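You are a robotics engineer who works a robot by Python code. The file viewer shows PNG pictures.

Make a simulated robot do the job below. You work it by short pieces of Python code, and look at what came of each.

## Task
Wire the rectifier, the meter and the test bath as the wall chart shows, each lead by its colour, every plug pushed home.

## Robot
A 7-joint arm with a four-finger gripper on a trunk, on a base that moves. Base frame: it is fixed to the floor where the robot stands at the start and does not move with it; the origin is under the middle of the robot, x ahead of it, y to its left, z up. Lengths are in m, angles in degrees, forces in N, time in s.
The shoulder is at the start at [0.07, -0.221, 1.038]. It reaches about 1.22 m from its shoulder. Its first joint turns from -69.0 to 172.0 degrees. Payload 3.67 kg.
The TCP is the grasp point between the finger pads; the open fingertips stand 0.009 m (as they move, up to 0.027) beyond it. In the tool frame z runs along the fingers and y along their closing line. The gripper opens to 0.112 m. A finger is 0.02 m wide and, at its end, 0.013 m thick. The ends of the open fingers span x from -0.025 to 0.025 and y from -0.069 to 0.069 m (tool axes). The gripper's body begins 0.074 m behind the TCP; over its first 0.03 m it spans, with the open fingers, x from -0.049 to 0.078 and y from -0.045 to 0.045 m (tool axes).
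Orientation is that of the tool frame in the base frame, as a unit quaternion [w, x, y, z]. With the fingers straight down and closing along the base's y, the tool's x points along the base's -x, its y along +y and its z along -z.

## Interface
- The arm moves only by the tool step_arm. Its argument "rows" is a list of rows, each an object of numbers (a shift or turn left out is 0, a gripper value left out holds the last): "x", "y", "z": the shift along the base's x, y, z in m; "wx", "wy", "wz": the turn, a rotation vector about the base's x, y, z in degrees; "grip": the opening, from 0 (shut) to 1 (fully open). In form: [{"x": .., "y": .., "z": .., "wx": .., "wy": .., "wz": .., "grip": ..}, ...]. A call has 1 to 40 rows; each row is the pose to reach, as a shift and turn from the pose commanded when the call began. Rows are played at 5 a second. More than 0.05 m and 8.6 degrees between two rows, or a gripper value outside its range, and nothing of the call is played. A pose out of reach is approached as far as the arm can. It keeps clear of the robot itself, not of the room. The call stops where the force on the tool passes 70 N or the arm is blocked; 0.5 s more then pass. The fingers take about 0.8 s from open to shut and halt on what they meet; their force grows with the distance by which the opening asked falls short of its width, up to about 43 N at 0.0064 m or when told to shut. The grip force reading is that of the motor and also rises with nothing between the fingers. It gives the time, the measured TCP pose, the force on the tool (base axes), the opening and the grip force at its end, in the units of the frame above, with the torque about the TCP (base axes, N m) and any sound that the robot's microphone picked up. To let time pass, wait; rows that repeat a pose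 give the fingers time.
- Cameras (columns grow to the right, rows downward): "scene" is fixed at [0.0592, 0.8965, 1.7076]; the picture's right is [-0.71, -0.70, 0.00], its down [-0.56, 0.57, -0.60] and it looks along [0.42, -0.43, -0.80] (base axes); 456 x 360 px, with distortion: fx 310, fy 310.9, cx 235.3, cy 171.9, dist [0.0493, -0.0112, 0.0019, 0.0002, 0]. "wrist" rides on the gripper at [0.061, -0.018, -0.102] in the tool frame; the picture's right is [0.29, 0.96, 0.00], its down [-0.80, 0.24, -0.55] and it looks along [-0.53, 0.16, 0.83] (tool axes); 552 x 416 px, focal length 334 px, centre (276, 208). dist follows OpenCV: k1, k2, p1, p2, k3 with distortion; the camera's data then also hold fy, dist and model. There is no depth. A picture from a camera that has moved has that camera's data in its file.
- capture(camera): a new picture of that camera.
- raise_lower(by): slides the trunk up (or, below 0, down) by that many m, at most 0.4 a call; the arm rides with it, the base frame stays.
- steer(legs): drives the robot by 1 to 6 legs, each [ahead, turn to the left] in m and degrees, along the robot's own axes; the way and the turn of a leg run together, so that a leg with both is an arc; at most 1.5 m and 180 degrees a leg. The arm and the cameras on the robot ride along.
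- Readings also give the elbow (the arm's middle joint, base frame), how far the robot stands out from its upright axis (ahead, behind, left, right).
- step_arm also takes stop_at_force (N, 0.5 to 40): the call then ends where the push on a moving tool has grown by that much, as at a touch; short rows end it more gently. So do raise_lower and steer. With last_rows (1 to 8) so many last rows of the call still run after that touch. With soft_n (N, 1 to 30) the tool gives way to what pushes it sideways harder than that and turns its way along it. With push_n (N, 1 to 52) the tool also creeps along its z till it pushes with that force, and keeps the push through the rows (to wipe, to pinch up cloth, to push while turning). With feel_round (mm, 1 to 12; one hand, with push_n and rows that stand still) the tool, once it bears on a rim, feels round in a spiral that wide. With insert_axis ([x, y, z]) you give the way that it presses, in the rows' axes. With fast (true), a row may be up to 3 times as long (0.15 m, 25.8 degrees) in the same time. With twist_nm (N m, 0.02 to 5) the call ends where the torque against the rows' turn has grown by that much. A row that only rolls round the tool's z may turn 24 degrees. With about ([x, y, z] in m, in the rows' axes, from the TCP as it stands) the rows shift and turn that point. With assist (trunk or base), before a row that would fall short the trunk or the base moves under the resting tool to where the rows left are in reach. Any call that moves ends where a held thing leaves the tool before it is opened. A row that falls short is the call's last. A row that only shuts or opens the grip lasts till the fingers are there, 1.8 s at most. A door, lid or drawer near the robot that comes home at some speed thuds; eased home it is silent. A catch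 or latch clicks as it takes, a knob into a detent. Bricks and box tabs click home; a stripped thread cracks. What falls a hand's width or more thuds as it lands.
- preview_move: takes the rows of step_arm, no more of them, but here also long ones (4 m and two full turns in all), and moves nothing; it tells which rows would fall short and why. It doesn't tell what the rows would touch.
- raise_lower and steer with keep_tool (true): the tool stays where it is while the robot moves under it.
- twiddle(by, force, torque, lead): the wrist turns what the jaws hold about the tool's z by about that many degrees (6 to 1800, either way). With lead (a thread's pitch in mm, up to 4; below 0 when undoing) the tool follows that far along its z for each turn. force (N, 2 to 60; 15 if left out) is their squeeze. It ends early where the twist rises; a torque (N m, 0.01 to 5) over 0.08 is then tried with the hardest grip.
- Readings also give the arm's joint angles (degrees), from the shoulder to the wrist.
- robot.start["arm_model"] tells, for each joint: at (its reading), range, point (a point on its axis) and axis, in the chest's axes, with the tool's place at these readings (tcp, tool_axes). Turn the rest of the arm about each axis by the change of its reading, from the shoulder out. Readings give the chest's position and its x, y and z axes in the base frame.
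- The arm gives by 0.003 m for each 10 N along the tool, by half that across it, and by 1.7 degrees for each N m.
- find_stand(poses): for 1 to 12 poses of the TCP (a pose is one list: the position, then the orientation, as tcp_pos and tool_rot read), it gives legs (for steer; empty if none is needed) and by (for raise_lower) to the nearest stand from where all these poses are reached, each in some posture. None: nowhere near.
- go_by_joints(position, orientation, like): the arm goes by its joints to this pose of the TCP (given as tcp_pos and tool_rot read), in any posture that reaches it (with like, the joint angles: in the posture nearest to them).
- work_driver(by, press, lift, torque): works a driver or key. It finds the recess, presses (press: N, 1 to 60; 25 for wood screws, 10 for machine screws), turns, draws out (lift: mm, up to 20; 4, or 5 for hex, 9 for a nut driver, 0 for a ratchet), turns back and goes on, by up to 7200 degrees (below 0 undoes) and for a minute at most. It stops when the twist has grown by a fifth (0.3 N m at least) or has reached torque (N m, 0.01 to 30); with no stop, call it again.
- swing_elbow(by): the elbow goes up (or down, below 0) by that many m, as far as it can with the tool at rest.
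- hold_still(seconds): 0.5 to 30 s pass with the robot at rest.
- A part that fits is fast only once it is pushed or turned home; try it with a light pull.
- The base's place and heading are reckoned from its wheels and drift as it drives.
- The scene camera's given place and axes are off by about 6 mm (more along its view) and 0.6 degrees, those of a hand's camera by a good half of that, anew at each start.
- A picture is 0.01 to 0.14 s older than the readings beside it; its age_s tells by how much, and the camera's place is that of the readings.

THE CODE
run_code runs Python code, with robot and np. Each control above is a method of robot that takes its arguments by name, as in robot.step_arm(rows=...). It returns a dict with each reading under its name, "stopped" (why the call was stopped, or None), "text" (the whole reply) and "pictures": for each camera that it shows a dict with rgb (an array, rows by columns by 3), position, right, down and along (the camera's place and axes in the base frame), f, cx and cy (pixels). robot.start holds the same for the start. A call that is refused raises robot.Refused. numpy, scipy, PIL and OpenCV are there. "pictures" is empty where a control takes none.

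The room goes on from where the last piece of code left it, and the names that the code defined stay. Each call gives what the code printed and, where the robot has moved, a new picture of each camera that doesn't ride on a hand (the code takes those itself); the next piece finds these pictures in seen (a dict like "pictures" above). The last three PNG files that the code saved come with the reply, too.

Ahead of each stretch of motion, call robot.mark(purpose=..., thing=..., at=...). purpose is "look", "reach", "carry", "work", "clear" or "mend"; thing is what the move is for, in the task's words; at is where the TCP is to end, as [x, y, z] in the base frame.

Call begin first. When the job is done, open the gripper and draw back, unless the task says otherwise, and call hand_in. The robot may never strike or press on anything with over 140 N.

Request:
begin()

```text
The code runs in /workdir/runs/start0.
time_s: 0.0
tcp_pos: [0.1958, 0.3953, 1.122]
tool_rot: [0.0, 0.001, 1.0, 0.0]
force: [0.2, 0.0, -0.9]
moment: [-0.01, 0.01, 0.04]
gripper_width: 0.1118
finger_force: 0.1
joint angles: [123.9, -20.3, 110.8, 100.1, 122.3, 91.1, -53.3]
elbow: [0.4586, -0.0121, 1.3133]
trunk travel left (down, up): [-0.486, 0.354]
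robot x, y, heading: [-0.0012, 0.0023, 0.0]
stands out: [0.556, 0.28, 0.473, 0.308]
chest position: [0.0003, -0.0003, 1.0379]
chest axes: [[1.0, 0.0, -0.0001], [0.0, 1.0, -0.0001], [0.0001, 0.0001, 1.0]]
at 0 s; pictures: scene
```

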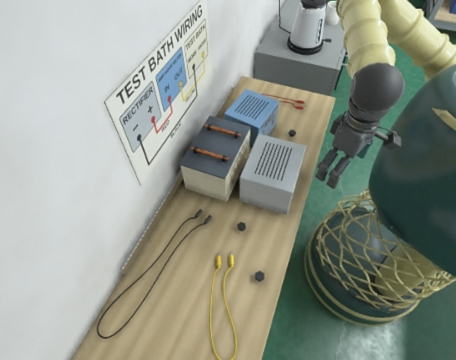

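```python
from PIL import Image
import cv2
print(robot.start.keys())
print(robot.start['arm_model'])
def cam(name):
    r=robot.capture(camera=name)
    return r['pictures'][name]
s=cam('scene'); w=cam('wrist')
print({k:v for k,v in s.items() if k!='rgb'})
print({k:v for k,v in w.items() if k!='rgb'})
def save(p,fn,k=3,box=None):
    im=Image.fromarray(p['rgb'])
    if box: im=im.crop(box)
    im=im.resize((im.width*k,im.height*k),Image.BICUBIC); im.save(fn)
save(s,'s.png',3); save(w,'w.png',2); save(s,'chart.png',7,(95,0,225,190))
```

```text
dict_keys(['stopped', 'text', 'time_s', 'tcp_pos', 'tool_rot', 'force', 'moment', 'gripper_width', 'finger_force', 'joint angles', 'elbow', 'trunk travel left (down, up)', 'robot x, y, heading', 'stands out', 'chest position', 'chest axes', 'pictures', 'arm_model'])
{'at': [123.87, -20.34, 110.79, 100.15, 122.31, 91.13, -53.31], 'range': [[-66.0, 170.0], [-23.0, 147.0], [-147.0, 147.0], [2.0, 144.0], [-164.0, 164.0], [-115.0, 115.0], [-172.0, 172.0]], 'point': [[0.0699, -0.1362, 0.0001], [0.0699, -0.2215, 0.0001], [0.1913, -0.1673, 0.0816], [0.4576, -0.0088, 0.2761], [0.3908, 0.1325, 0.2986], [0.1958, 0.3942, 0.3051], [0.1958, 0.3942, 0.2501]], 'axis': [[0.0, -1.0, -0.0001], [0.5575, 0.0, -0.8302], [0.7784, 0.3475, 0.5227], [-0.4188, -0.3329, 0.8449], [-0.5975, 0.8017, 0.0197], [-0.8018, -0.5976, -0.0002], [0.0002, 0.0001, -1.0]], 'slides': [False, False, False, False, False, False, False], 'tcp': [0.1958, 0.3942, 0.0836], 'tool_axes': [[-1.0, 0.0, -0.0002], [0.0, 1.0, 0.0001], [0.0002, 0.0001, -1.0]]}
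{'position': array([0.0592, 0.8965, 1.7076]), 'right': array([-0.7148, -0.6993,  0.    ]), 'down': array([-0.5578,  0.5702, -0.6031]), 'along': array([ 0.4218, -0.4311, -0.7977]), 'f': 310.0, 'cx': 235.3, 'cy': 171.9, 'fy': 310.9, 'dist': array([ 0.0493, -0.0112,  0.0019,  0.0002,  0.    ]), 'model': 'radial', 'age_s': 0.097}
{'position': array([0.1338, 0.3753, 1.2258]), 'right': array([-2.877e-01,  9.577e-01, -3.000e-04]), 'down': array([0.7982, 0.24  , 0.5526]), 'along': array([ 0.5293,  0.1588, -0.8334]), 'f': 333.9, 'cx': 276.0, 'cy': 208.0, 'age_s': 0.117}
at 0 s; pictures: s.png, w.png, chart.png
```

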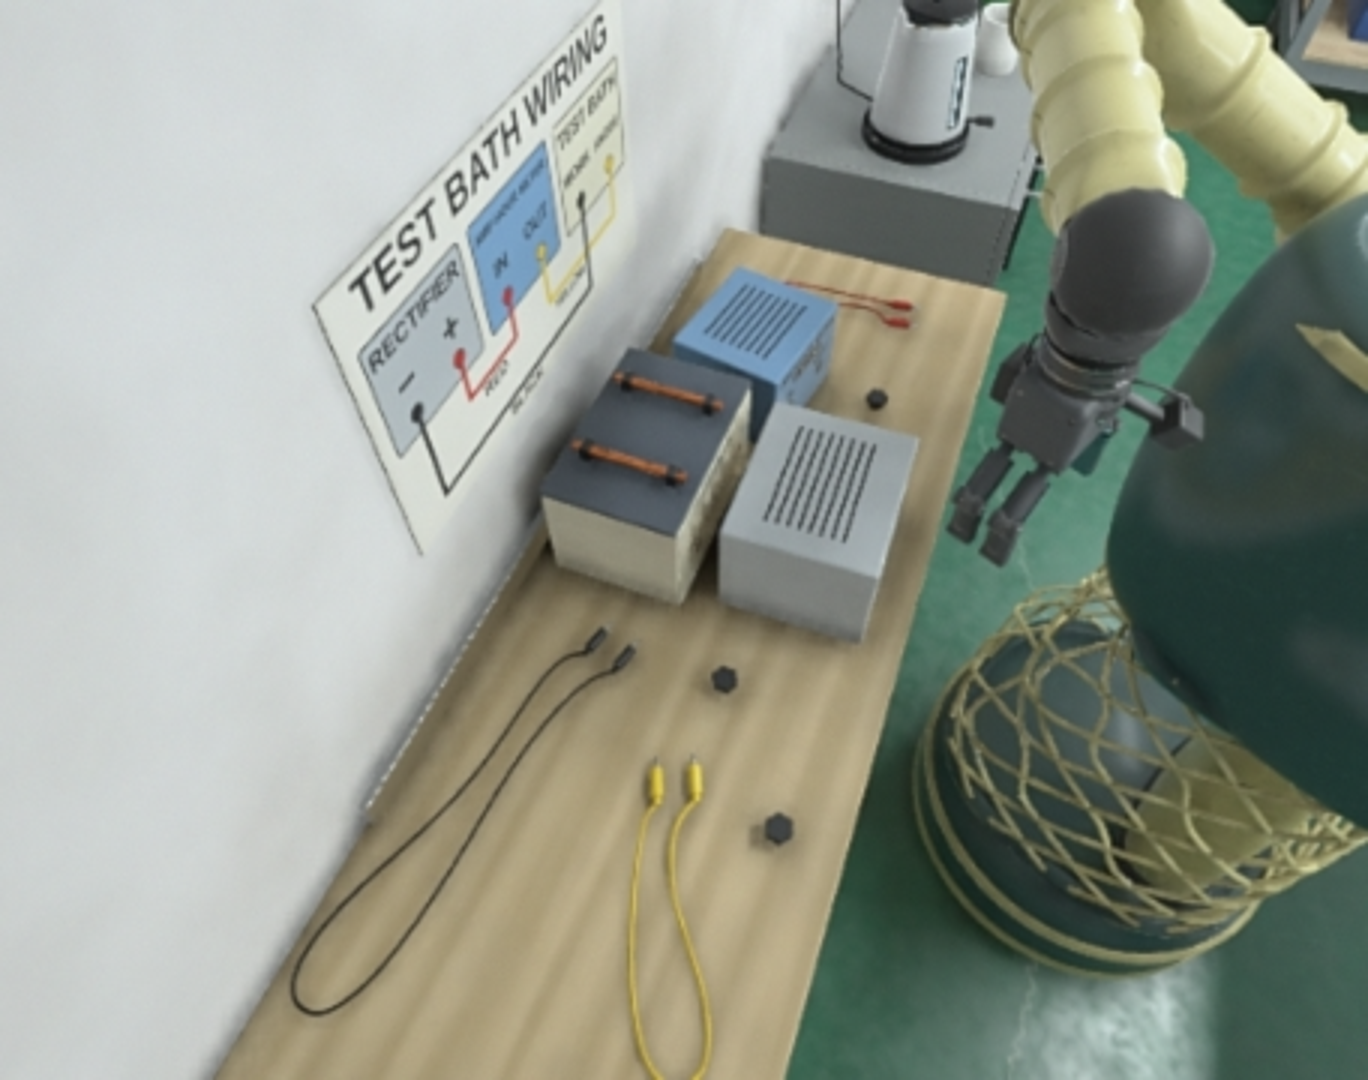

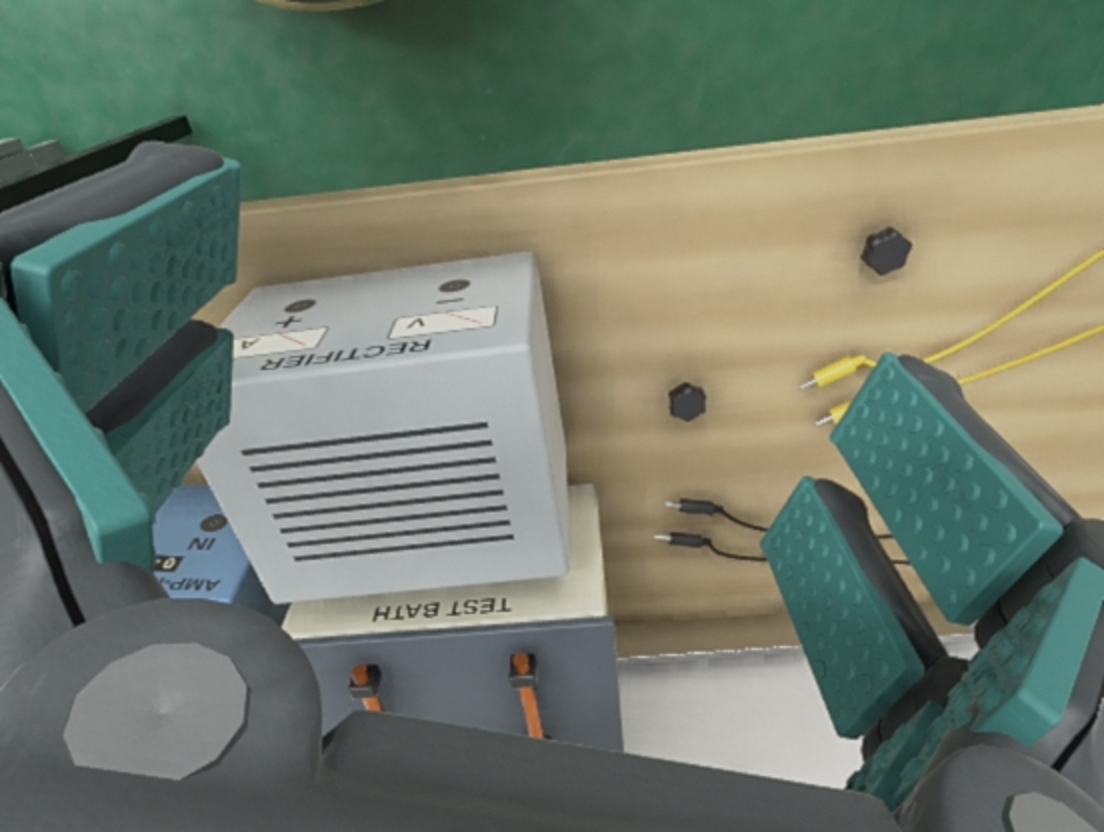

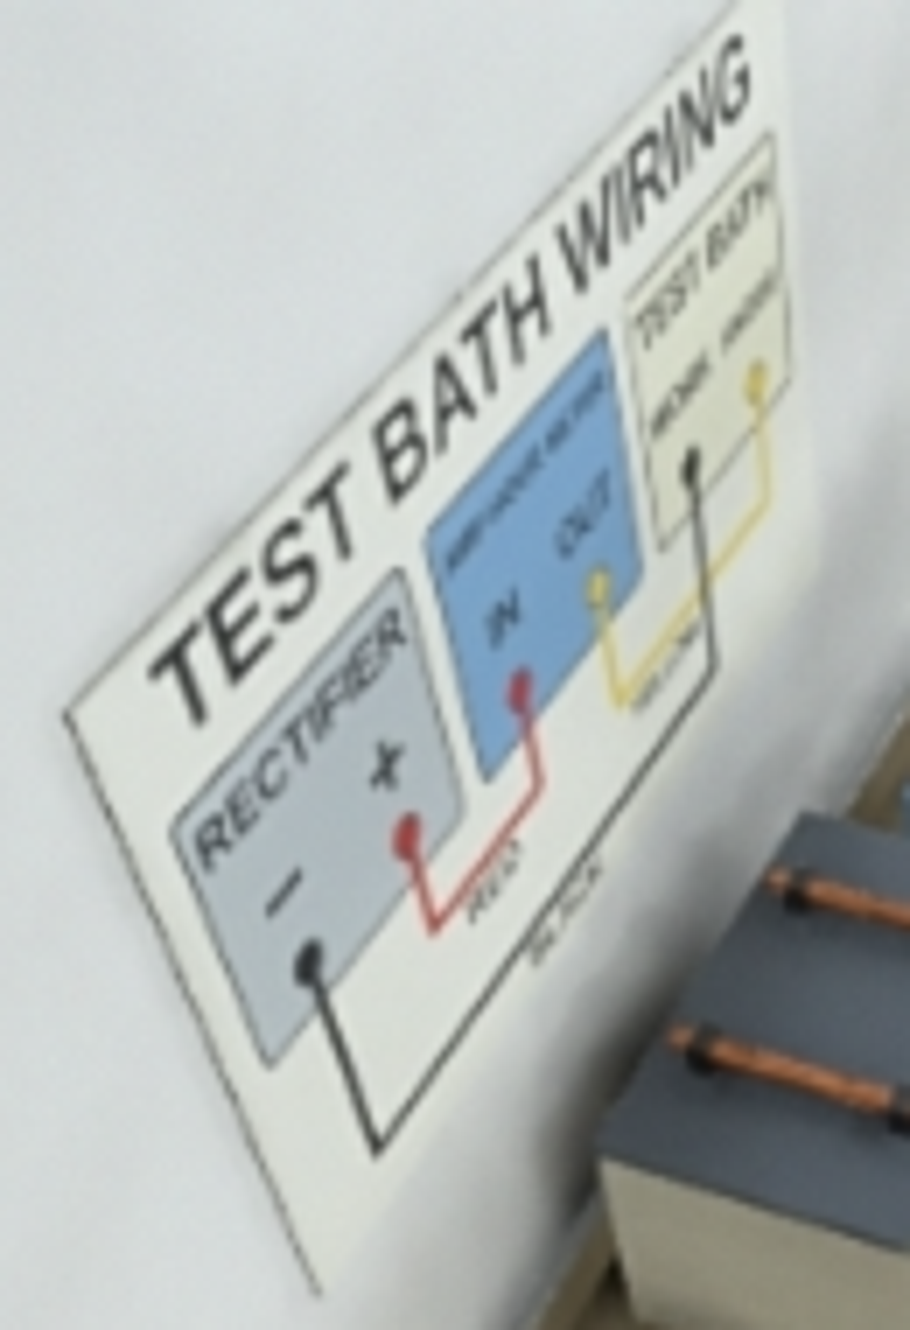

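```python
from scipy.spatial.transform import Rotation as Rot
np.set_printoptions(precision=4,suppress=True,linewidth=150)
def ray(p,u,v):
    if 'dist' in p:
        K=np.array([[p['f'],0,p['cx']],[0,p.get('fy',p['f']),p['cy']],[0,0,1]])
        x,y=cv2.undistortPoints(np.array([[[u,v]]],float),K,np.array(p['dist']))[0,0]
    else:
        x=(u-p['cx'])/p['f']; y=(v-p['cy'])/p['f']
    d=x*np.array(p['right'])+y*np.array(p['down'])+np.array(p['along'])
    return np.array(p['position']),d/np.linalg.norm(d)
def proj(p,X):
    d=np.array(X,float)-p['position']
    z=d@p['along']; x=d@p['right']/z; y=d@p['down']/z
    if 'dist' in p:
        k1,k2,p1,p2,k3=p['dist']; r2=x*x+y*y; c=1+k1*r2+k2*r2*r2
        x,y=x*c+2*p1*x*y+p2*(r2+2*x*x), y*c+p1*(r2+2*y*y)+2*p2*x*y
    return np.array([p['cx']+p['f']*x,p['cy']+p.get('fy',p['f'])*y])
def tri(obs):
    A=np.zeros((3,3));b=np.zeros(3);R=[]
    for p,u,v in obs:
        o,d=ray(p,u,v);M=np.eye(3)-np.outer(d,d);A+=M;b+=M@o;R.append((o,M))
    X=np.linalg.solve(A,b)
    return X,[round(float(np.linalg.norm(M@(X-o))),4) for o,M in R]
def onz(p,u,v,z):
    o,d=ray(p,u,v); return o+d*(z-o[2])/d[2]
s0,w0=s,w
def S(u,v): return (s0,(u+.5)/3-.5,(v+.5)/3-.5)
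def W(u,v): return (w0,(u+.5)/2-.5,(v+.5)/2-.5)
for n,a,b in [('rect top FL',(878,575),(528,346)),('rect bot FL',(861,641),(531,253)),('rect top BL',(720,531),(568,572)),('rect top BR',(778,404),(275,603)),
 ('bath top FL',(675,538),(612,619)),('bath bot FL',(680,603),(594,485)),('knob1',(724,679),(687,402)),('knob2',(779,828),(886,252)),
 ('blk1',(625,657),(697,507)),('blk2',(596,640),(686,540)),('yel1',(695,780),(836,371))]:
    print(n,*tri([S(*a),W(*b)]))
```

```text
rect top FL [0.2939 0.4076 0.9238] [0.0053, 0.0053]
rect bot FL [0.2938 0.4058 0.7898] [0.0053, 0.0053]
rect top BL [0.4485 0.4775 0.9188] [0.0048, 0.0048]
rect top BR [0.5308 0.296  0.9185] [0.0018, 0.0018]
bath top FL [0.4748 0.5182 0.9247] [0.0028, 0.0028]
bath bot FL [0.4764 0.5122 0.7852] [0.0051, 0.0051]
knob1 [0.3688 0.5504 0.7978] [0.0047, 0.0047]
knob2 [0.2204 0.6281 0.8023] [0.0039, 0.0039]
blk1 [0.4697 0.6045 0.7891] [0.004, 0.004]
blk2 [0.5102 0.612  0.7867] [0.0037, 0.0037]
yel1 [0.3144 0.6492 0.7916] [0.0045, 0.0045]
at 0 s; pictures: none, as the robot has not moved
```

```python
def avg(name,n=6):
    ps=[cam(name) for _ in range(n)]
    p=dict(ps[-1]); p['rgb']=np.mean([q['rgb'].astype(float) for q in ps],0).round().astype(np.uint8); return p
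s0=avg('scene',8); w0=avg('wrist',4)
print(np.abs(s0['rgb'].astype(int)-s['rgb']).mean())
def projN(p,X):
    d=X-p['position']; z=d@p['along']; x=d@p['right']/z; y=d@p['down']/z
    if 'dist' in p:
        k1,k2,p1,p2,k3=p['dist']; r2=x*x+y*y; c=1+k1*r2+k2*r2*r2
        x,y=x*c+2*p1*x*y+p2*(r2+2*x*x), y*c+p1*(r2+2*y*y)+2*p2*x*y
    return p['cx']+p['f']*x,p['cy']+p.get('fy',p['f'])*y
def topview(p,z,fn,x0=-0.2,x1=1.1,y0=-0.4,y1=1.2,res=0.00125):
    xs=np.arange(x1,x0,-res); ys=np.arange(y1,y0,-res)
    Y,X=np.meshgrid(ys,xs); P=np.stack([X,Y,np.full_like(X,z)],-1)
    u,v=projN(p,P); im=cv2.remap(p['rgb'],u.astype(np.float32),v.astype(np.float32),cv2.INTER_CUBIC)
    for x in np.arange(np.ceil(x0*10)/10,x1,0.1):
        r=int((x1-x)/res); cv2.line(im,(0,r),(im.shape[1],r),(255,255,255),1); cv2.putText(im,'%.1f'%x,(2,r-2),0,0.5,(255,0,0),1)
    for y in np.arange(np.ceil(y0*10)/10,y1,0.1):
        c=int((y1-y)/res); cv2.line(im,(c,0),(c,im.shape[0]),(255,255,255),1); cv2.putText(im,'%.1f'%y,(c+2,14),0,0.5,(255,0,0),1)
    Image.fromarray(im).save(fn)
topview(s0,0.785,'top.png')
save(s0,'s.png',8,(170,70,330,230))
save(w0,'w.png',4,(60,110,340,390))
```

```text
0.6079617446393762
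at 0 s; pictures: top.png, s.png, w.png
```

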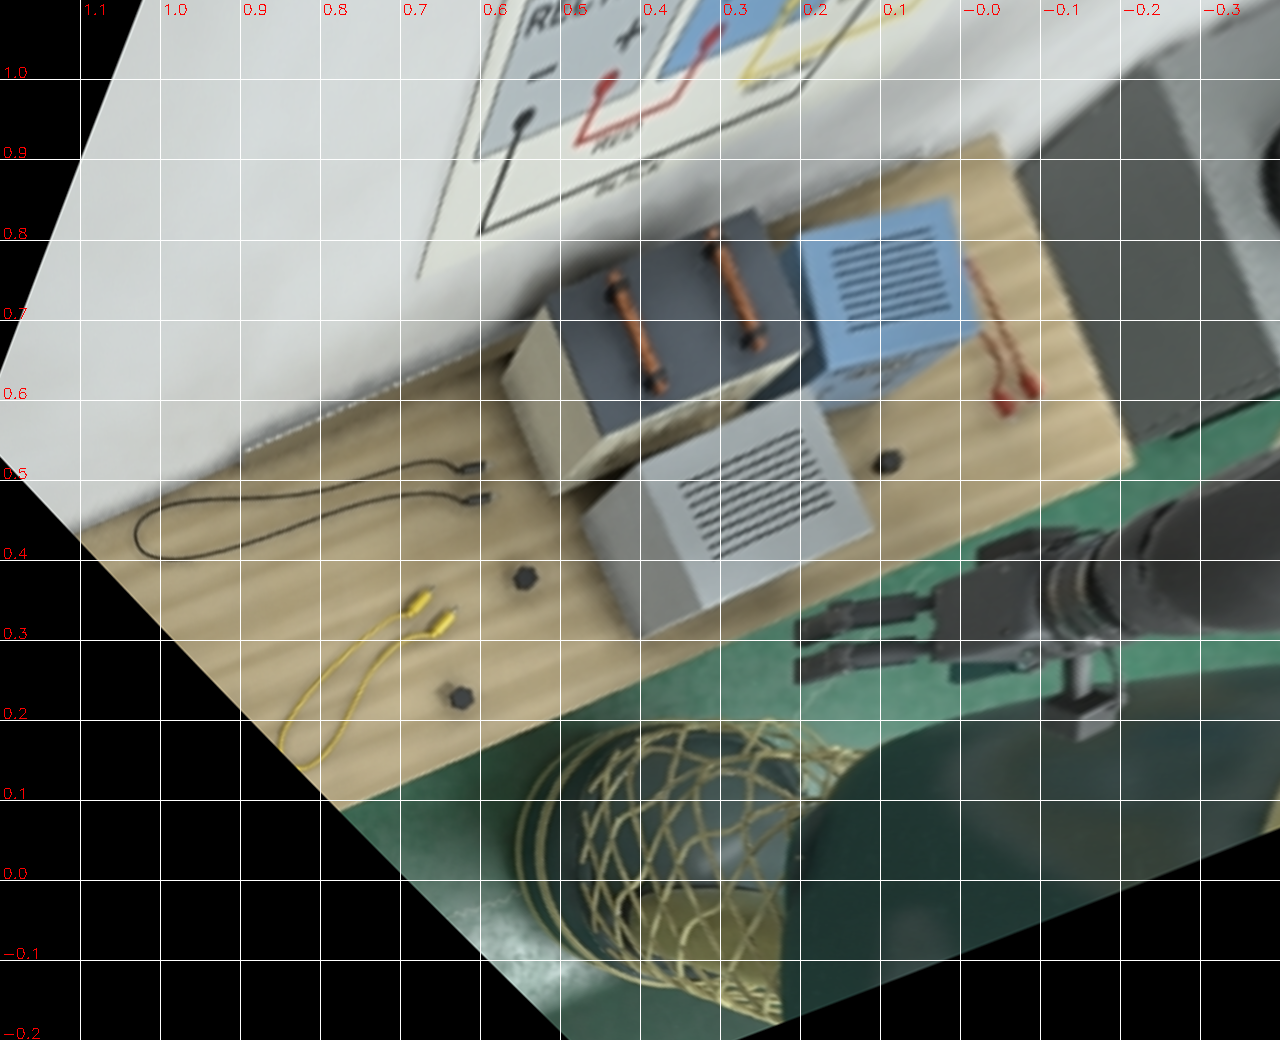

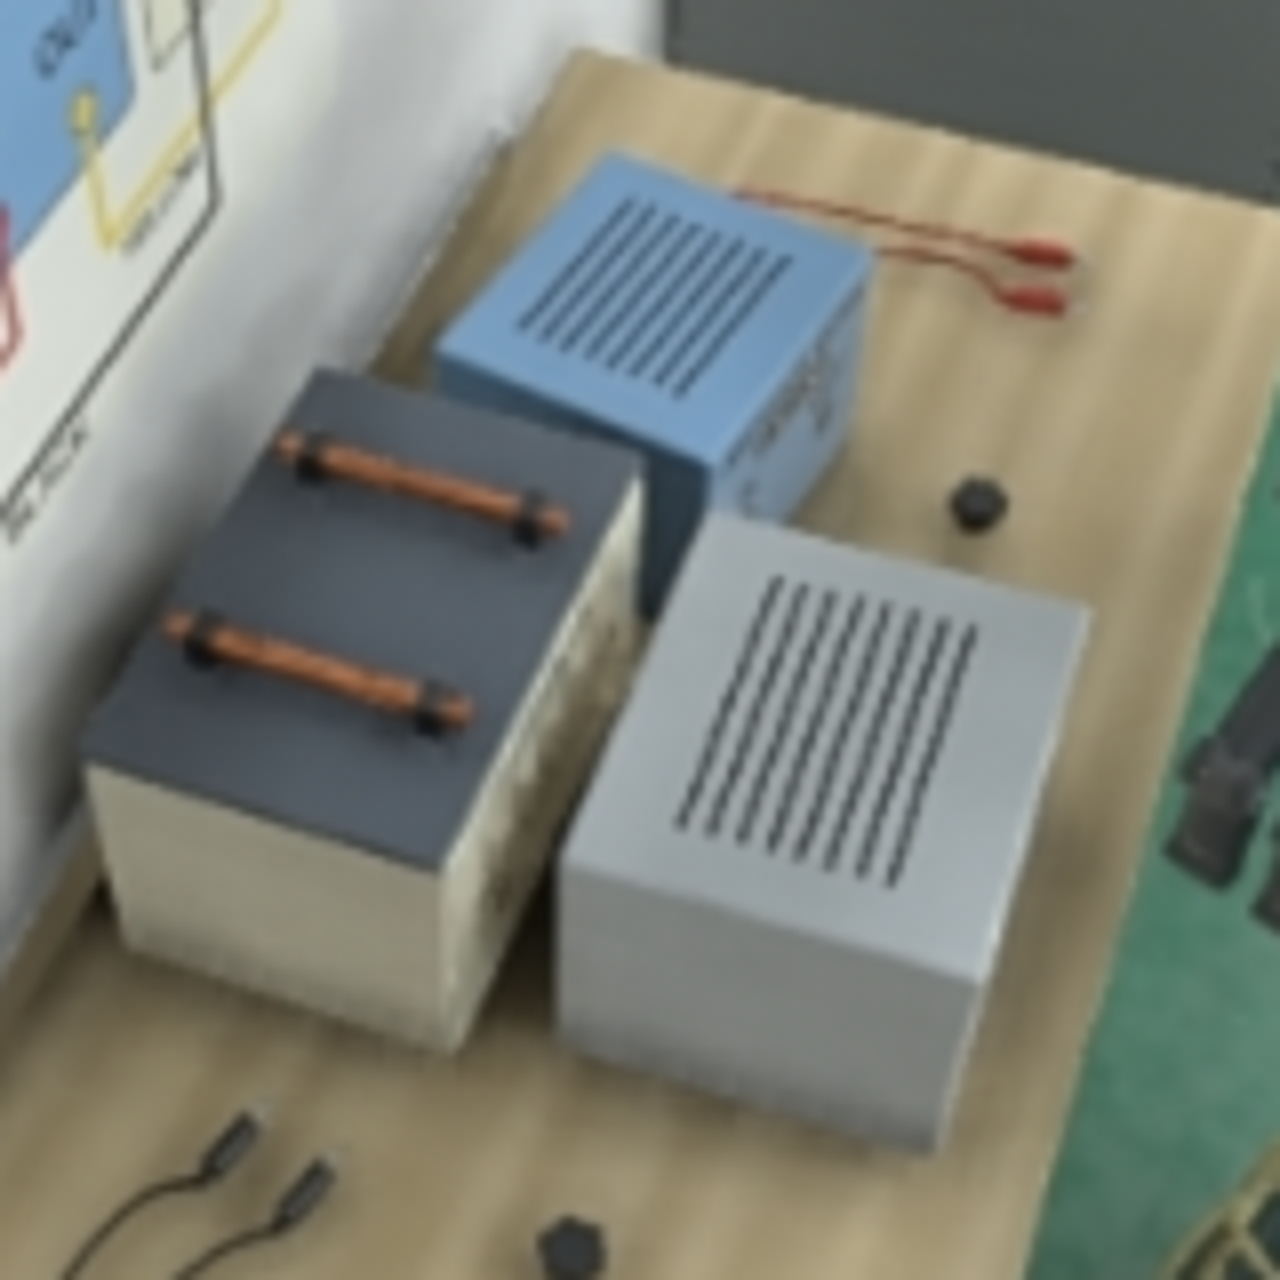

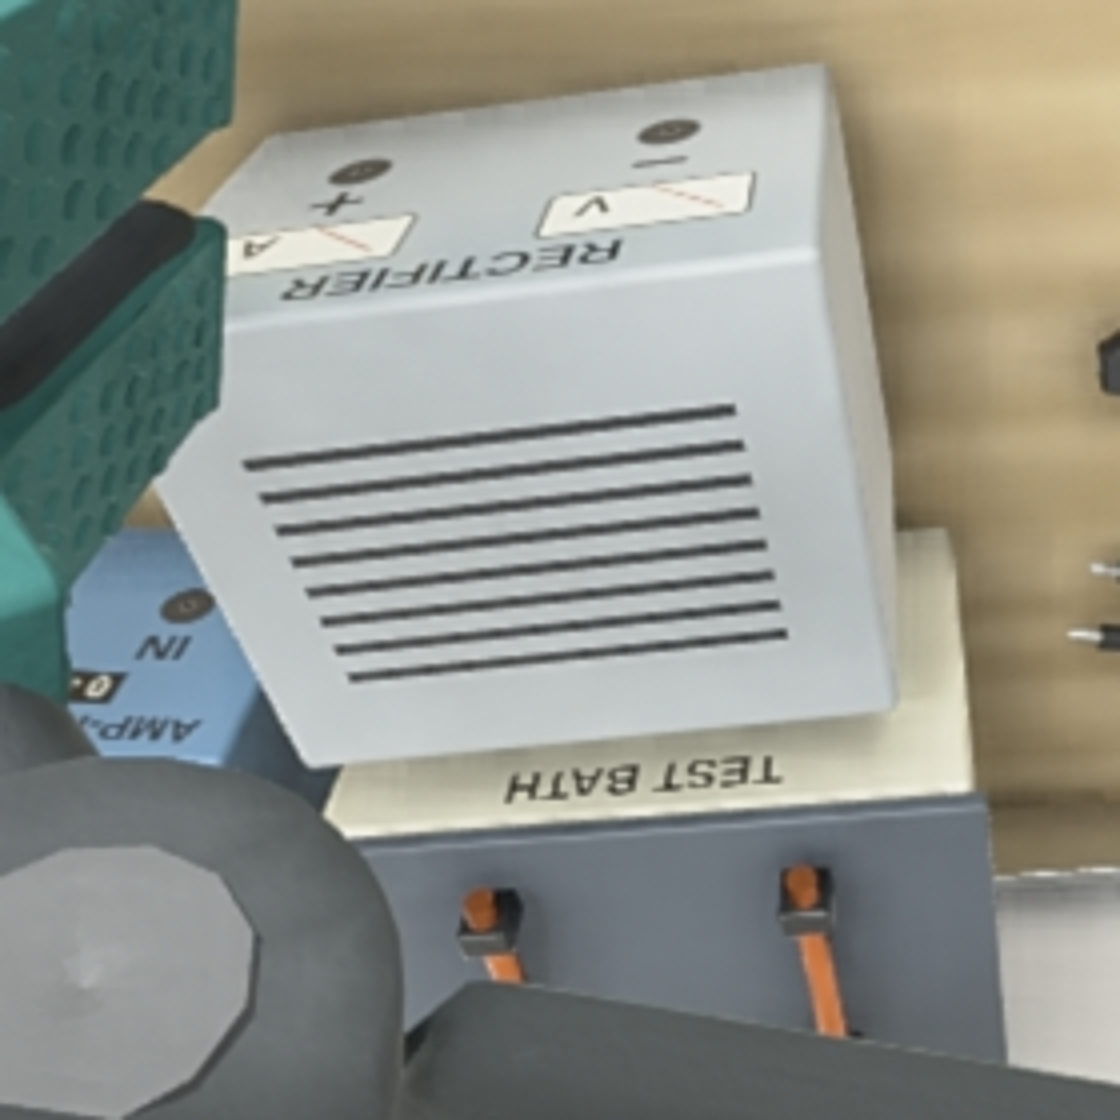

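```python
def zoom(p,fn,box,k=8,step=10):
    im=Image.fromarray(p['rgb']).crop(box); im=np.array(im.resize((im.width*k,im.height*k),Image.BICUBIC))
    for u in range(-(-box[0]//step)*step,box[2],step):
        c=int((u-box[0]+.5)*k); cv2.line(im,(c,0),(c,10),(255,0,0),1); cv2.putText(im,str(u),(c-12,24),0,0.42,(255,0,0),1)
    for v in range(-(-box[1]//step)*step,box[3],step):
        r=int((v-box[1]+.5)*k); cv2.line(im,(0,r),(10,r),(255,0,0),1); cv2.putText(im,str(v),(12,r+4),0,0.42,(255,0,0),1)
    for u in range(-(-box[0]//step)*step,box[2],step):
        for v in range(-(-box[1]//step)*step,box[3],step):
            cv2.circle(im,(int((u-box[0]+.5)*k),int((v-box[1]+.5)*k)),1,(255,0,0),-1)
    Image.fromarray(im).save(fn)
zoom(w0,'a.png',(315,100,475,290),7)
def faceview(p,O,e1,e2,L1,L2,fn,res=0.0003):
    a=np.arange(0,L1,res); b=np.arange(L2,0,-res)
    A,B=np.meshgrid(a,b); P=np.array(O)+A[...,None]*np.array(e1)+B[...,None]*np.array(e2)
    u,v=projN(p,P); im=cv2.remap(p['rgb'],u.astype(np.float32),v.astype(np.float32),cv2.INTER_CUBIC)
    if fn: Image.fromarray(im).save(fn)
    return im
def S8(u,v): return (s0,170+(u+.5)/8-.5,70+(v+.5)/8-.5)
A=onz(*S8(440,870),0.925); B=onz(*S8(642,455),0.925); C=onz(*S8(455,1050),0.785); print(A,B,C,np.linalg.norm(A-B))
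e=(B-A)/np.linalg.norm(B-A)
faceview(s0,[A[0],A[1],0.775]-0.02*e,e,[0,0,1],0.28,0.17,'b.png')
for n,(u,v) in dict(mFL=(705,460),mFR=(876,248),mBL=(437,350),mBR=(612,152)).items():
    print(n,[onz(*S8(u,v),z) for z in (0.89,0.90,0.91)])
print('m bot FR',onz(*S8(850,440),0.785))
zoom(s0,'c.png',(300,90,415,200),9)
```

```text
[0.4795 0.5148 0.925 ] [0.5775 0.293  0.925 ] [0.4811 0.5095 0.785 ] 0.24250954784096593
mFL [array([0.5776, 0.248 , 0.89  ]), array([0.5712, 0.2559, 0.9   ]), array([0.5649, 0.2639, 0.91  ])]
mFR [array([0.6156, 0.0783, 0.89  ]), array([0.6088, 0.0883, 0.9   ]), array([0.602 , 0.0983, 0.91  ])]
mBL [array([0.7194, 0.2829, 0.89  ]), array([0.7113, 0.2904, 0.9   ]), array([0.7033, 0.2979, 0.91  ])]
mBR [array([0.7611, 0.1155, 0.89  ]), array([0.7525, 0.1251, 0.9   ]), array([0.7439, 0.1346, 0.91  ])]
m bot FR [0.5994 0.1005 0.785 ]
at 0 s; pictures: a.png, b.png, c.png
```

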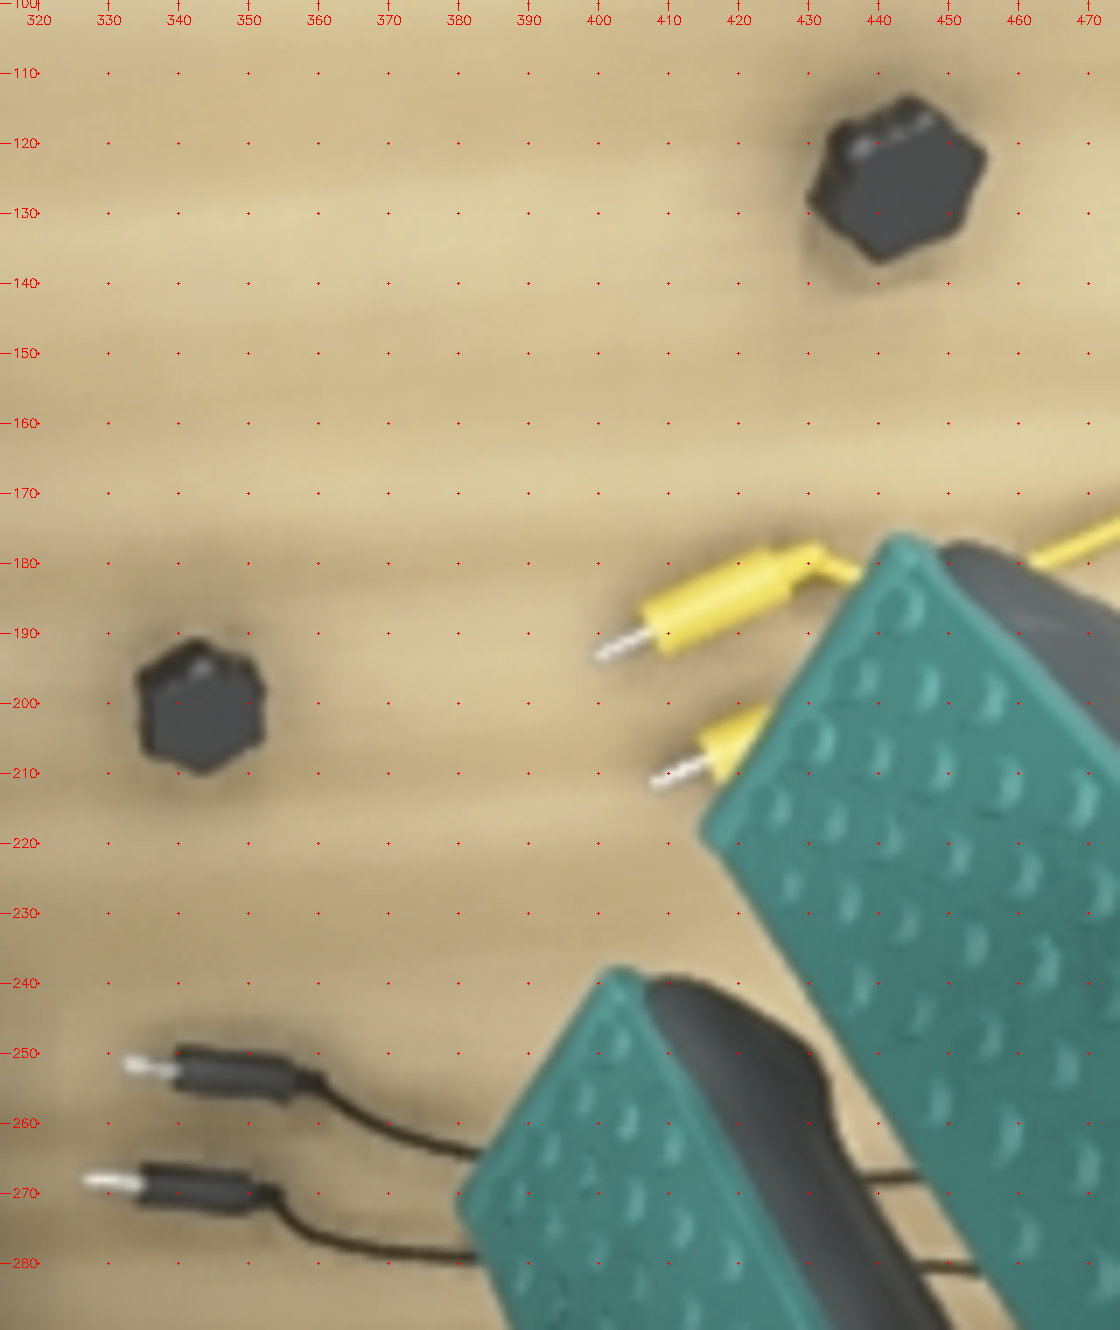

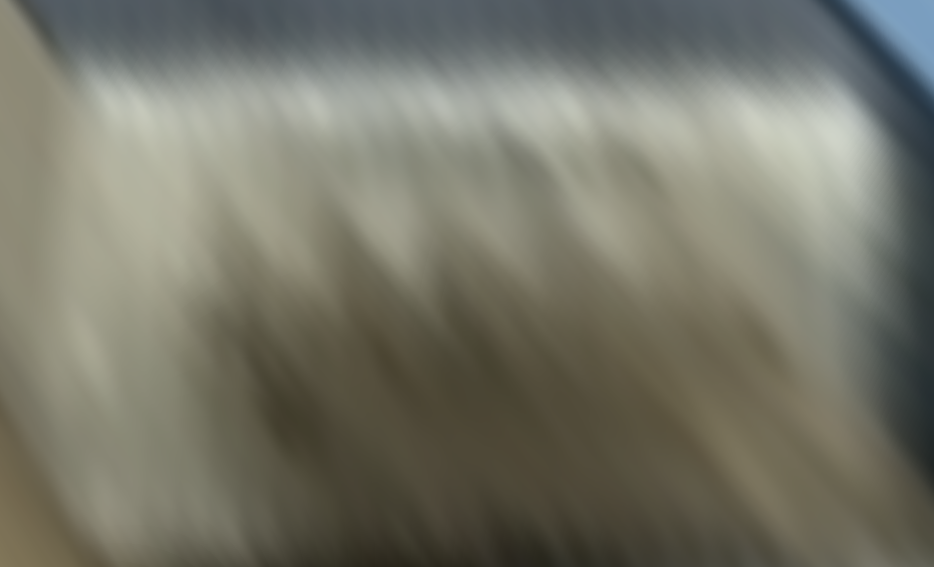

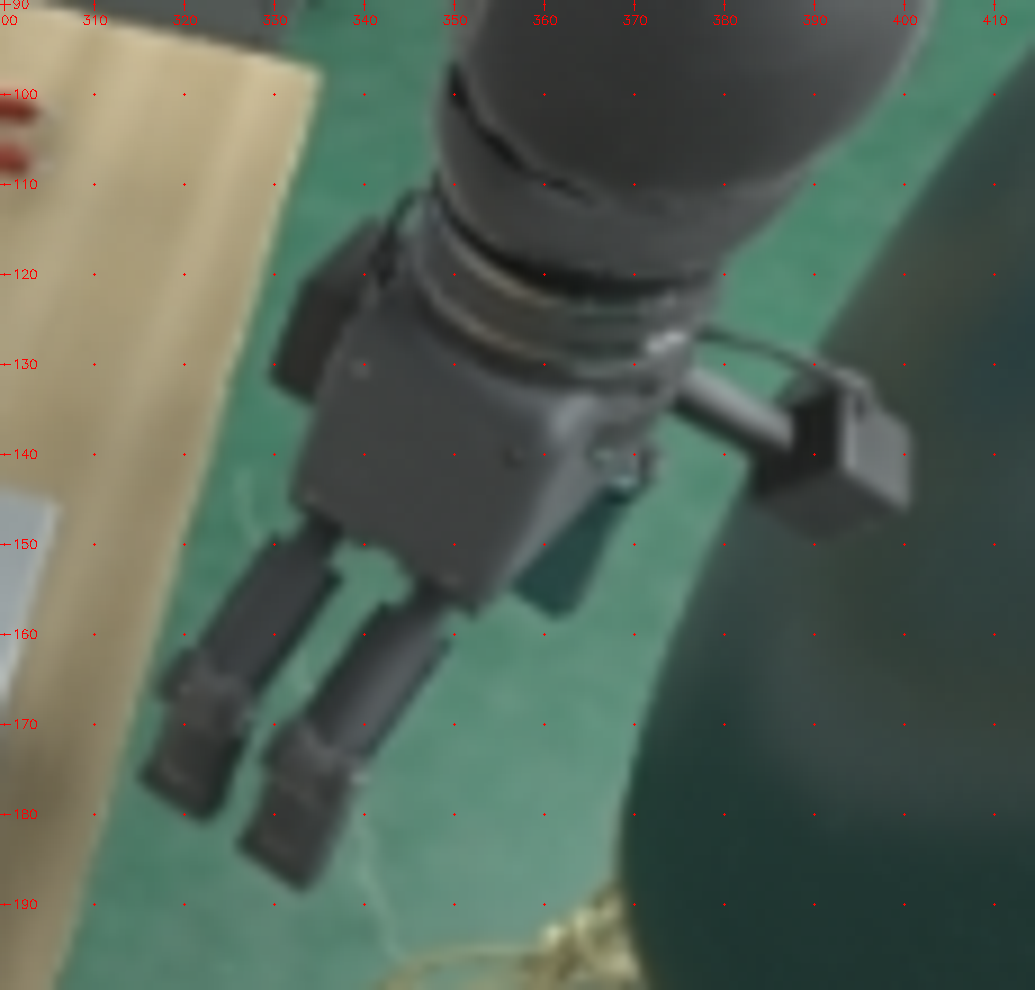

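```python
ang=np.radians(24); N=np.array([np.cos(ang),np.sin(ang),0]); T=np.array([-np.sin(ang),np.cos(ang),0]); Z=np.array([0,0,1.])
def nt(X): X=np.array(X); return np.array([X@N,X@T,X[2]])
def xyz(n,t,z): return n*N+t*T+z*Z
for nme,pts in dict(y1=[(399,193.7),(407.5,189.7),(426,181.3),(431,178.7)],b1=[(332,251.5),(339.5,252.2),(356,254),(360,254.3)],b2=[(326.5,268),(334.3,268.6),(350,270),(354,270.3)],ydia=[(414,181.6),(417.6,189.6)]).items():
    P=[onz(w0,u,v,0.791) for u,v in pts]; print(nme,[nt(p) for p in P],[round(float(np.linalg.norm(P[i+1]-P[i])),4) for i in range(len(P)-1)])
def W4(u,v): return (w0,60+(u+.5)/4-.5,110+(v+.5)/4-.5)
def onplane(p,u,v,O,nrm):
    o,d=ray(p,u,v); return o+d*((O-o)@nrm)/(d@nrm)
for zt in (0.780,0.785,0.79):
    a=onz(*W4(824,63),zt); b=onz(*W4(270,137),zt); e=(a-b)/np.linalg.norm(a-b); nr=np.cross(e,Z)
    print(zt,'rect bottom',nt(a),nt(b),np.linalg.norm(a-b))
    print('  top FL',nt(onplane(*W4(818,252),a,nr)),'sock-',nt(onplane(*W4(669,131),a,nr)),'sock+',nt(onplane(*W4(360,171),a,nr)))
    zz=onplane(*W4(818,252),a,nr)[2]
    print('  top BL',nt(onz(*W4(895,709),zz)),'BR',nt(onz(*W4(310,768),zz)))
    c=onz(*W4(946,529),zt); print('  bath bot FL',nt(c),'top',nt(onplane(*W4(974,792),c,N)),'lid',nt(onplane(*W4(986,806),c,N)),'topR',nt(onplane(*W4(325,840),c,N)))
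    m1=onz(*W4(105,531),zt); m2=onz(*W4(175,530),zt); nm=np.array([np.cos(.22),np.sin(.22),0]); print('  meter',nt(m1),nt(m2),nt(onplane(*W4(187,607),m2,nm)),nt(onplane(*W4(222,762),m2,nm)))
    print('  table edge',nt(onz(*W(250,210),zt)),nt(onz(*W(1090,112),zt)),nt(onz(*W(640,657),zt)),nt(onz(*W(960,635),zt)))
```

```text
y1 [array([0.5586, 0.4405, 0.791 ]), array([0.5531, 0.4526, 0.791 ]), array([0.5419, 0.4786, 0.791 ]), array([0.5383, 0.4854, 0.791 ])] [0.0134, 0.0283, 0.0077]
b1 [array([0.6615, 0.3355, 0.791 ]), array([0.6647, 0.3482, 0.791 ]), array([0.6724, 0.3762, 0.791 ]), array([0.6739, 0.3831, 0.791 ])] [0.0131, 0.0291, 0.007]
b2 [array([0.6989, 0.3245, 0.791 ]), array([0.7021, 0.3382, 0.791 ]), array([0.709 , 0.3658, 0.791 ]), array([0.7107, 0.3729, 0.791 ])] [0.014, 0.0285, 0.0073]
ydia [array([0.5401, 0.461 , 0.791 ]), array([0.5548, 0.4677, 0.791 ])] [0.0162]
0.78 rect bottom [0.4309 0.254  0.78  ] [0.4328 0.0548 0.78  ] 0.19916328619859416
  top FL [0.4309 0.2562 0.9206] sock- [0.4314 0.2051 0.8241] sock+ [0.4324 0.1024 0.8237]
  top BL [0.5989 0.2566 0.9206] BR [0.6021 0.0579 0.9206]
  bath bot FL [0.6417 0.2763 0.78  ] top [0.6417 0.2788 0.9212] lid [0.6417 0.2825 0.9275] topR [0.6417 0.048  0.9181]
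  meter [ 0.5971 -0.0824  0.78  ] [ 0.6004 -0.0524  0.78  ] [ 0.6052 -0.0285  0.8263] [0.6139 0.0148 0.9031]
  table edge [0.3792 0.0722 0.78  ] [0.387  0.6072 0.78  ] [0.8809 0.3037 0.78  ] [0.8868 0.6303 0.78  ]
0.785 rect bottom [0.4292 0.2544 0.785 ] [0.4311 0.0575 0.785 ] 0.19692951223943542
  top FL [0.4292 0.2565 0.924 ] sock- [0.4296 0.206  0.8286] sock+ [0.4306 0.1045 0.8282]
  top BL [0.5953 0.257  0.924 ] BR [0.5984 0.0605 0.924 ]
  bath bot FL [0.6376 0.2765 0.785 ] top [0.6376 0.2789 0.9246] lid [0.6376 0.2825 0.9308] topR [0.6376 0.0507 0.9216]
  meter [ 0.5935 -0.0783  0.785 ] [ 0.5967 -0.0485  0.785 ] [ 0.6015 -0.0249  0.8308] [0.6101 0.0179 0.9067]
  table edge [0.3781 0.0747 0.785 ] [0.3858 0.6036 0.785 ] [0.8741 0.3036 0.785 ] [0.8799 0.6265 0.785 ]
0.79 rect bottom [0.4274 0.2548 0.79  ] [0.4293 0.0601 0.79  ] 0.19469573828027667
  top FL [0.4274 0.2569 0.9275] sock- [0.4279 0.2069 0.8331] sock+ [0.4288 0.1066 0.8327]
  top BL [0.5916 0.2574 0.9275] BR [0.5947 0.0631 0.9275]
  bath bot FL [0.6335 0.2766 0.79  ] top [0.6335 0.279  0.928 ] lid [0.6335 0.2826 0.9342] topR [0.6335 0.0534 0.925 ]
  meter [ 0.5899 -0.0741  0.79  ] [ 0.5931 -0.0447  0.79  ] [ 0.5978 -0.0214  0.8353] [0.6063 0.021  0.9103]
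  table edge [0.3769 0.0771 0.79  ] [0.3845 0.6    0.79  ] [0.8673 0.3034 0.79  ] [0.873  0.6226 0.79  ]
at 0 s; pictures: none, as the robot has not moved
```

```python
R0=Rot.from_matrix(np.diag([-1,1,-1.]))
def ori(yaw,tilt=0,roll=0):
    return Rot.from_euler('z',yaw,degrees=True)*Rot.from_euler('x',roll,degrees=True)*Rot.from_euler('y',-tilt,degrees=True)*R0
def q2R(q): return Rot.from_quat([q[1],q[2],q[3],q[0]])
def R2q(R): q=R.as_quat(); return [float(q[3]),float(q[0]),float(q[1]),float(q[2])]
last=robot.start
cmdP=np.array(last['tcp_pos']); cmdR=q2R(last['tool_rot'])
def row(P,R,g=None):
    d=np.array(P)-cmdP; wv=(R*cmdR.inv()).as_rotvec(degrees=True)
    r=dict(x=float(d[0]),y=float(d[1]),z=float(d[2]),wx=float(wv[0]),wy=float(wv[1]),wz=float(wv[2]))
    if g is not None: r['grip']=float(g)
    return r
poses=dict(gap=(xyz(.62,.155,.92),ori(-66)),blk=(xyz(.71,.37,.81),ori(-80)),bathL=(xyz(.6,.22,.845),ori(24)),rectL=(xyz(.34,.205,.845),ori(24)),
 yel=(xyz(.56,.49,.81),ori(-42)),bathR=(xyz(.6,.10,.845),ori(24)),out=(xyz(.54,-.11,.845),ori(12)),red=(np.array([.62,-.07,.81]),ori(-160)),min_=(xyz(.55,-.02,.845),ori(12)),rectR=(xyz(.34,.10,.845),ori(24)))
print(robot.find_stand(poses=[list(map(float,p))+R2q(R) for p,R in poses.values()])['text'])
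for k,(p,R) in poses.items():
    print(k,p,robot.preview_move(rows=[row(p+[0,0,.15],R),row(p,R)])['text'])
```

```text
legs: [[0.0, -63.4], [-0.3354, 0.0], [0.0, 63.4]]
by: 0.0
gap [0.5034 0.3938 0.92  ] every row is in reach
blk [0.4981 0.6268 0.81  ] would fall short: row 1, 2 (row 1: the arm would meet the robot's body; short by 0.372 m and 72.0 degrees; no clear posture reaches the last pose from here; with assist the robot looks for a place from which the rows are in reach)
bathL [0.4586 0.445  0.845 ] every row is in reach
rectL [0.2272 0.3256 0.845 ] every row is in reach
yel [0.3123 0.6754 0.81  ] would fall short: row 1, 2 (row 1: the arm would meet the robot's body; short by 0.336 m and 41.0 degrees; no clear posture reaches the last pose from here; with assist the robot looks for a place from which the rows are in reach)
bathR [0.5075 0.3354 0.845 ] every row is in reach
out [0.5381 0.1191 0.845 ] every row is in reach
red [ 0.62 -0.07  0.81] every row is in reach
min_ [0.5106 0.2054 0.845 ] every row is in reach
rectR [0.2699 0.2296 0.845 ] every row is in reach
at 0 s; pictures: scene
```

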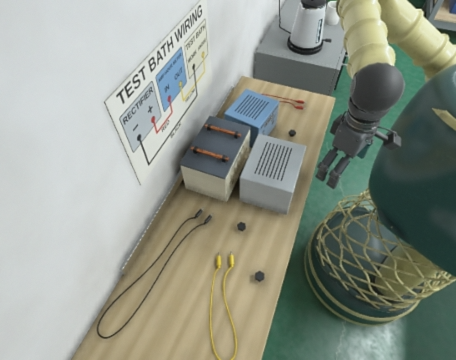

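```python
for th in (20,30,40,50,60):
    Q=Rot.from_euler('z',-th,degrees=True)
    L=[list(map(float,Q.apply(p)))+R2q(Q*R) for p,R in poses.values()]
    L2=[list(map(float,Q.apply(p+[0,0,.25])))+R2q(Q*R) for p,R in poses.values()]
    print(th,robot.find_stand(poses=L)['text'].replace('\n',' '),'|',robot.find_stand(poses=L2)['text'].replace('\n',' '))
    for k,(p,R) in poses.items():
        t=robot.preview_move(rows=[row(Q.apply(p+[0,0,.25]),Q*R),row(Q.apply(p),Q*R)])['text']
        if 'every' not in t: print('   ',k,t[:200])
```

```text
20 legs: [[0.0, 15.0]] by: 0.0 | legs: [[0.0, 45.0], [0.1061, 0.0], [0.0, -45.0]] by: 0.0
    yel would fall short: row 1, 2 (row 1: the arm would meet the robot's body; short by 0.146 m and 25.0 degrees; no clear posture reaches the last pose from here; it does with the tool turned by [13.0, 7.0,
30 legs: [] by: 0.0 | legs: [[0.0, 45.0], [0.1061, 0.0], [0.0, -45.0]] by: 0.0
    red would fall short: row 1, 2 (row 1: joint 6, 7 at its end (1 is at the shoulder); short by 0.317 m and 66.0 degrees; another posture of the arm reaches the last pose; with assist the robot looks for a 
40 legs: [] by: -0.1 | legs: [[0.075, 0.0]] by: 0.0
    red would fall short: row 1, 2 (row 1: joint 4, 6, 7 at its end (1 is at the shoulder); short by 0.315 m and 58.0 degrees; another posture of the arm reaches the last pose; with assist the robot looks for
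    rectR would fall short: row 2 (row 2: joint 4 at its end (1 is at the shoulder); short by 0.088 m and 0.0 degrees; the last pose is in reach with the trunk moved by -0.1 m; with assist the robot looks for a
50 legs: [] by: -0.2 | legs: [] by: 0.0
    red would fall short: row 1, 2 (row 1: joint 4 at its end (1 is at the shoulder); short by 0.477 m and 77.0 degrees; another posture of the arm reaches the last pose; with assist the robot looks for a pla
    rectR would fall short: row 2 (row 2: joint 4 at its end (1 is at the shoulder); short by 0.174 m and 0.0 degrees; the last pose is in reach with the trunk moved by -0.2 m; with assist the robot looks for a
60 legs: [] by: 0.3 | legs: [] by: 0.0
    rectL would fall short: row 2 (row 2: joint 4 at its end (1 is at the shoulder); short by 0.03 m and 0.0 degrees; the last pose is in reach with the trunk moved by -0.05 m; with assist the robot looks for a
    out would fall short: row 2 (row 2: joint 4 at its end (1 is at the shoulder); short by 0.108 m and 0.0 degrees; the last pose is in reach with the trunk moved by -0.15 m; with assist the robot looks for 
    red would fall short: row 1, 2 (row 1: the arm would meet the robot's body; short by 0.674 m and 97.0 degrees; another posture of the arm reaches the last pose; with assist the robot looks for a place fro
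    rectR would fall short: row 2 (row 2: joint 4 at its end (1 is at the shoulder); short by 0.227 m and 0.0 degrees; the last pose is in reach with the trunk moved by -0.25 m; with assist the robot looks for
at 0 s; pictures: scene
```

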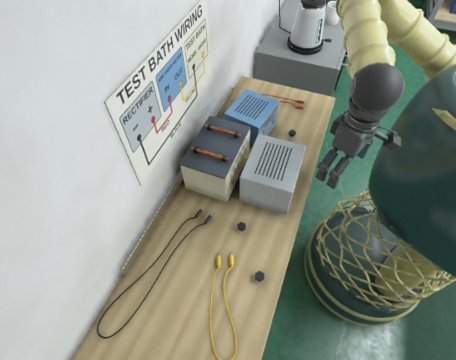

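```python
from scipy.interpolate import BSpline
state=dict(yaw=0.,tilt=0.,g=1.)
def show(r):
    print('stop',r['stopped'],'| nt',nt(r['tcp_pos']),'F(ntz)',nt(r['force']).round(1),'M',r['moment'],'w',r['gripper_width'],'ff',r['finger_force'],'j',r['joint angles'],'t',r['time_s'])
    for l in r['text'].split('\n'):
        if l.split(':')[0] not in robot.start and l.strip(): print('   >',l)
def plan(wps,v=0.045,wv=8.0,ease=True):
    # wps: list of (P,yaw,tilt,grip) control points of a smooth curve
    C=[list(cmdP)+[state['yaw'],state['tilt'],state['g']]]
    for P,y,t,g in wps: C.append(list(P)+[y,t,C[-1][5] if g is None else g])
    C=np.array(C,float); k=min(2,len(C)-1); n=len(C)
    kn=np.r_[[0]*k,np.linspace(0,1,n-k+1),[1]*k]
    D=BSpline(kn,C,k)(np.linspace(0,1,2000)); d=np.diff(D,axis=0)
    c=np.maximum(np.linalg.norm(d[:,:3],axis=1)/v,np.hypot(d[:,3],d[:,4])/wv)+1e-9; s_=np.r_[0,np.cumsum(c)]
    m=max(1,int(np.ceil(s_[-1])))
    while True:
        wgt=np.array([min(1,(i+1)/2.2,(m-i)/2.6) for i in range(m)]) if ease else np.ones(m)
        if wgt.sum()>=s_[-1]: break
        m+=1
    ss=np.cumsum(wgt)/wgt.sum()*s_[-1]
    return np.array([[np.interp(x,s_,D[:,j]) for j in range(6)] for x in ss])
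def rows_of(Q,grip=True): return [row(q[:3],ori(q[3],q[4]),min(1,max(0,q[5])) if grip else None) for q in Q]
def prev(wps,**kw):
    Q=plan(wps,**kw); Q=Q[np.unique(np.linspace(0,len(Q)-1,min(40,len(Q))).astype(int))]
    print(len(Q),robot.preview_move(rows=rows_of(Q))['text'])
def go(wps,v=0.045,wv=8.0,ease=True,hold=0,**kw):
    global cmdP,cmdR,last
    Q=plan(wps,v,wv,ease)
    if hold: Q=np.vstack([Q]+[Q[-1:]]*hold)
    gr=np.ptp(np.r_[Q[:,5],state['g']])>1e-6
    for i in range(0,len(Q),40):
        q=Q[i:i+40]; r=robot.step_arm(rows=rows_of(q,gr),**kw); last=r
        if r['stopped']:
            resync(r); show(r); return r
        cmdP=q[-1,:3].copy(); cmdR=ori(q[-1,3],q[-1,4]); state.update(yaw=q[-1,3],tilt=q[-1,4],g=q[-1,5])
    show(r); print('   err mm',((np.array(r['tcp_pos'])-cmdP)*1000).round(1),'deg',(q2R(r['tool_rot'])*cmdR.inv()).as_rotvec(degrees=True).round(2)); return r
def resync(r):
    global cmdP,cmdR
    cmdP=np.array(r['tcp_pos']); Rm=q2R(r['tool_rot'])
    if np.degrees((Rm*cmdR.inv()).magnitude())>2:
        cmdR=Rm; a=-Rm.apply([1,0,0]); y=np.degrees(np.arctan2(a[1],a[0])); y+=360*round((state['yaw']-y)/360); state.update(yaw=y,tilt=np.degrees(np.arcsin(a[2])))
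pics={}
def wp(name,n=3):
    p=avg('wrist',n); p['tcp']=np.array(last['tcp_pos']); p['R']=q2R(last['tool_rot']); p['w']=last['gripper_width']; pics[name]=p; return p
w0['tcp']=cmdP.copy(); w0['R']=cmdR; pics['w0']=w0
robot.mark(purpose='reach',thing='rectifier',at=list(map(float,xyz(.621,.156,.92))))
r=go([(xyz(.55,.19,1.10),-50,0,0.0),(xyz(.621,.156,1.05),-66,0,0),(xyz(.621,.156,1.0),-66,0,0)])
w1=wp('w1'); zoom(w1,'w.png',(0,0,552,416),2,50)
s1=avg('scene',3); zoom(s1,'s.png',(190,20,370,220),6,20)
```

```text
stop None | nt [0.62   0.1551 1.    ] F(ntz) [ 0.1 -0.2  0.1] M [0.01, 0.0, 0.0] w 0.0 ff 35.4 j [121.0, -11.4, 82.5, 87.2, 121.7, 78.9, -20.6] t 2.7
   > joints allow a turn about the tool's z of: [100.0, -160.0]
   err mm [-0.6 -1.2  0. ] deg [0.41 0.   0.08]
at 3 s; pictures: scene, w.png, s.png
```

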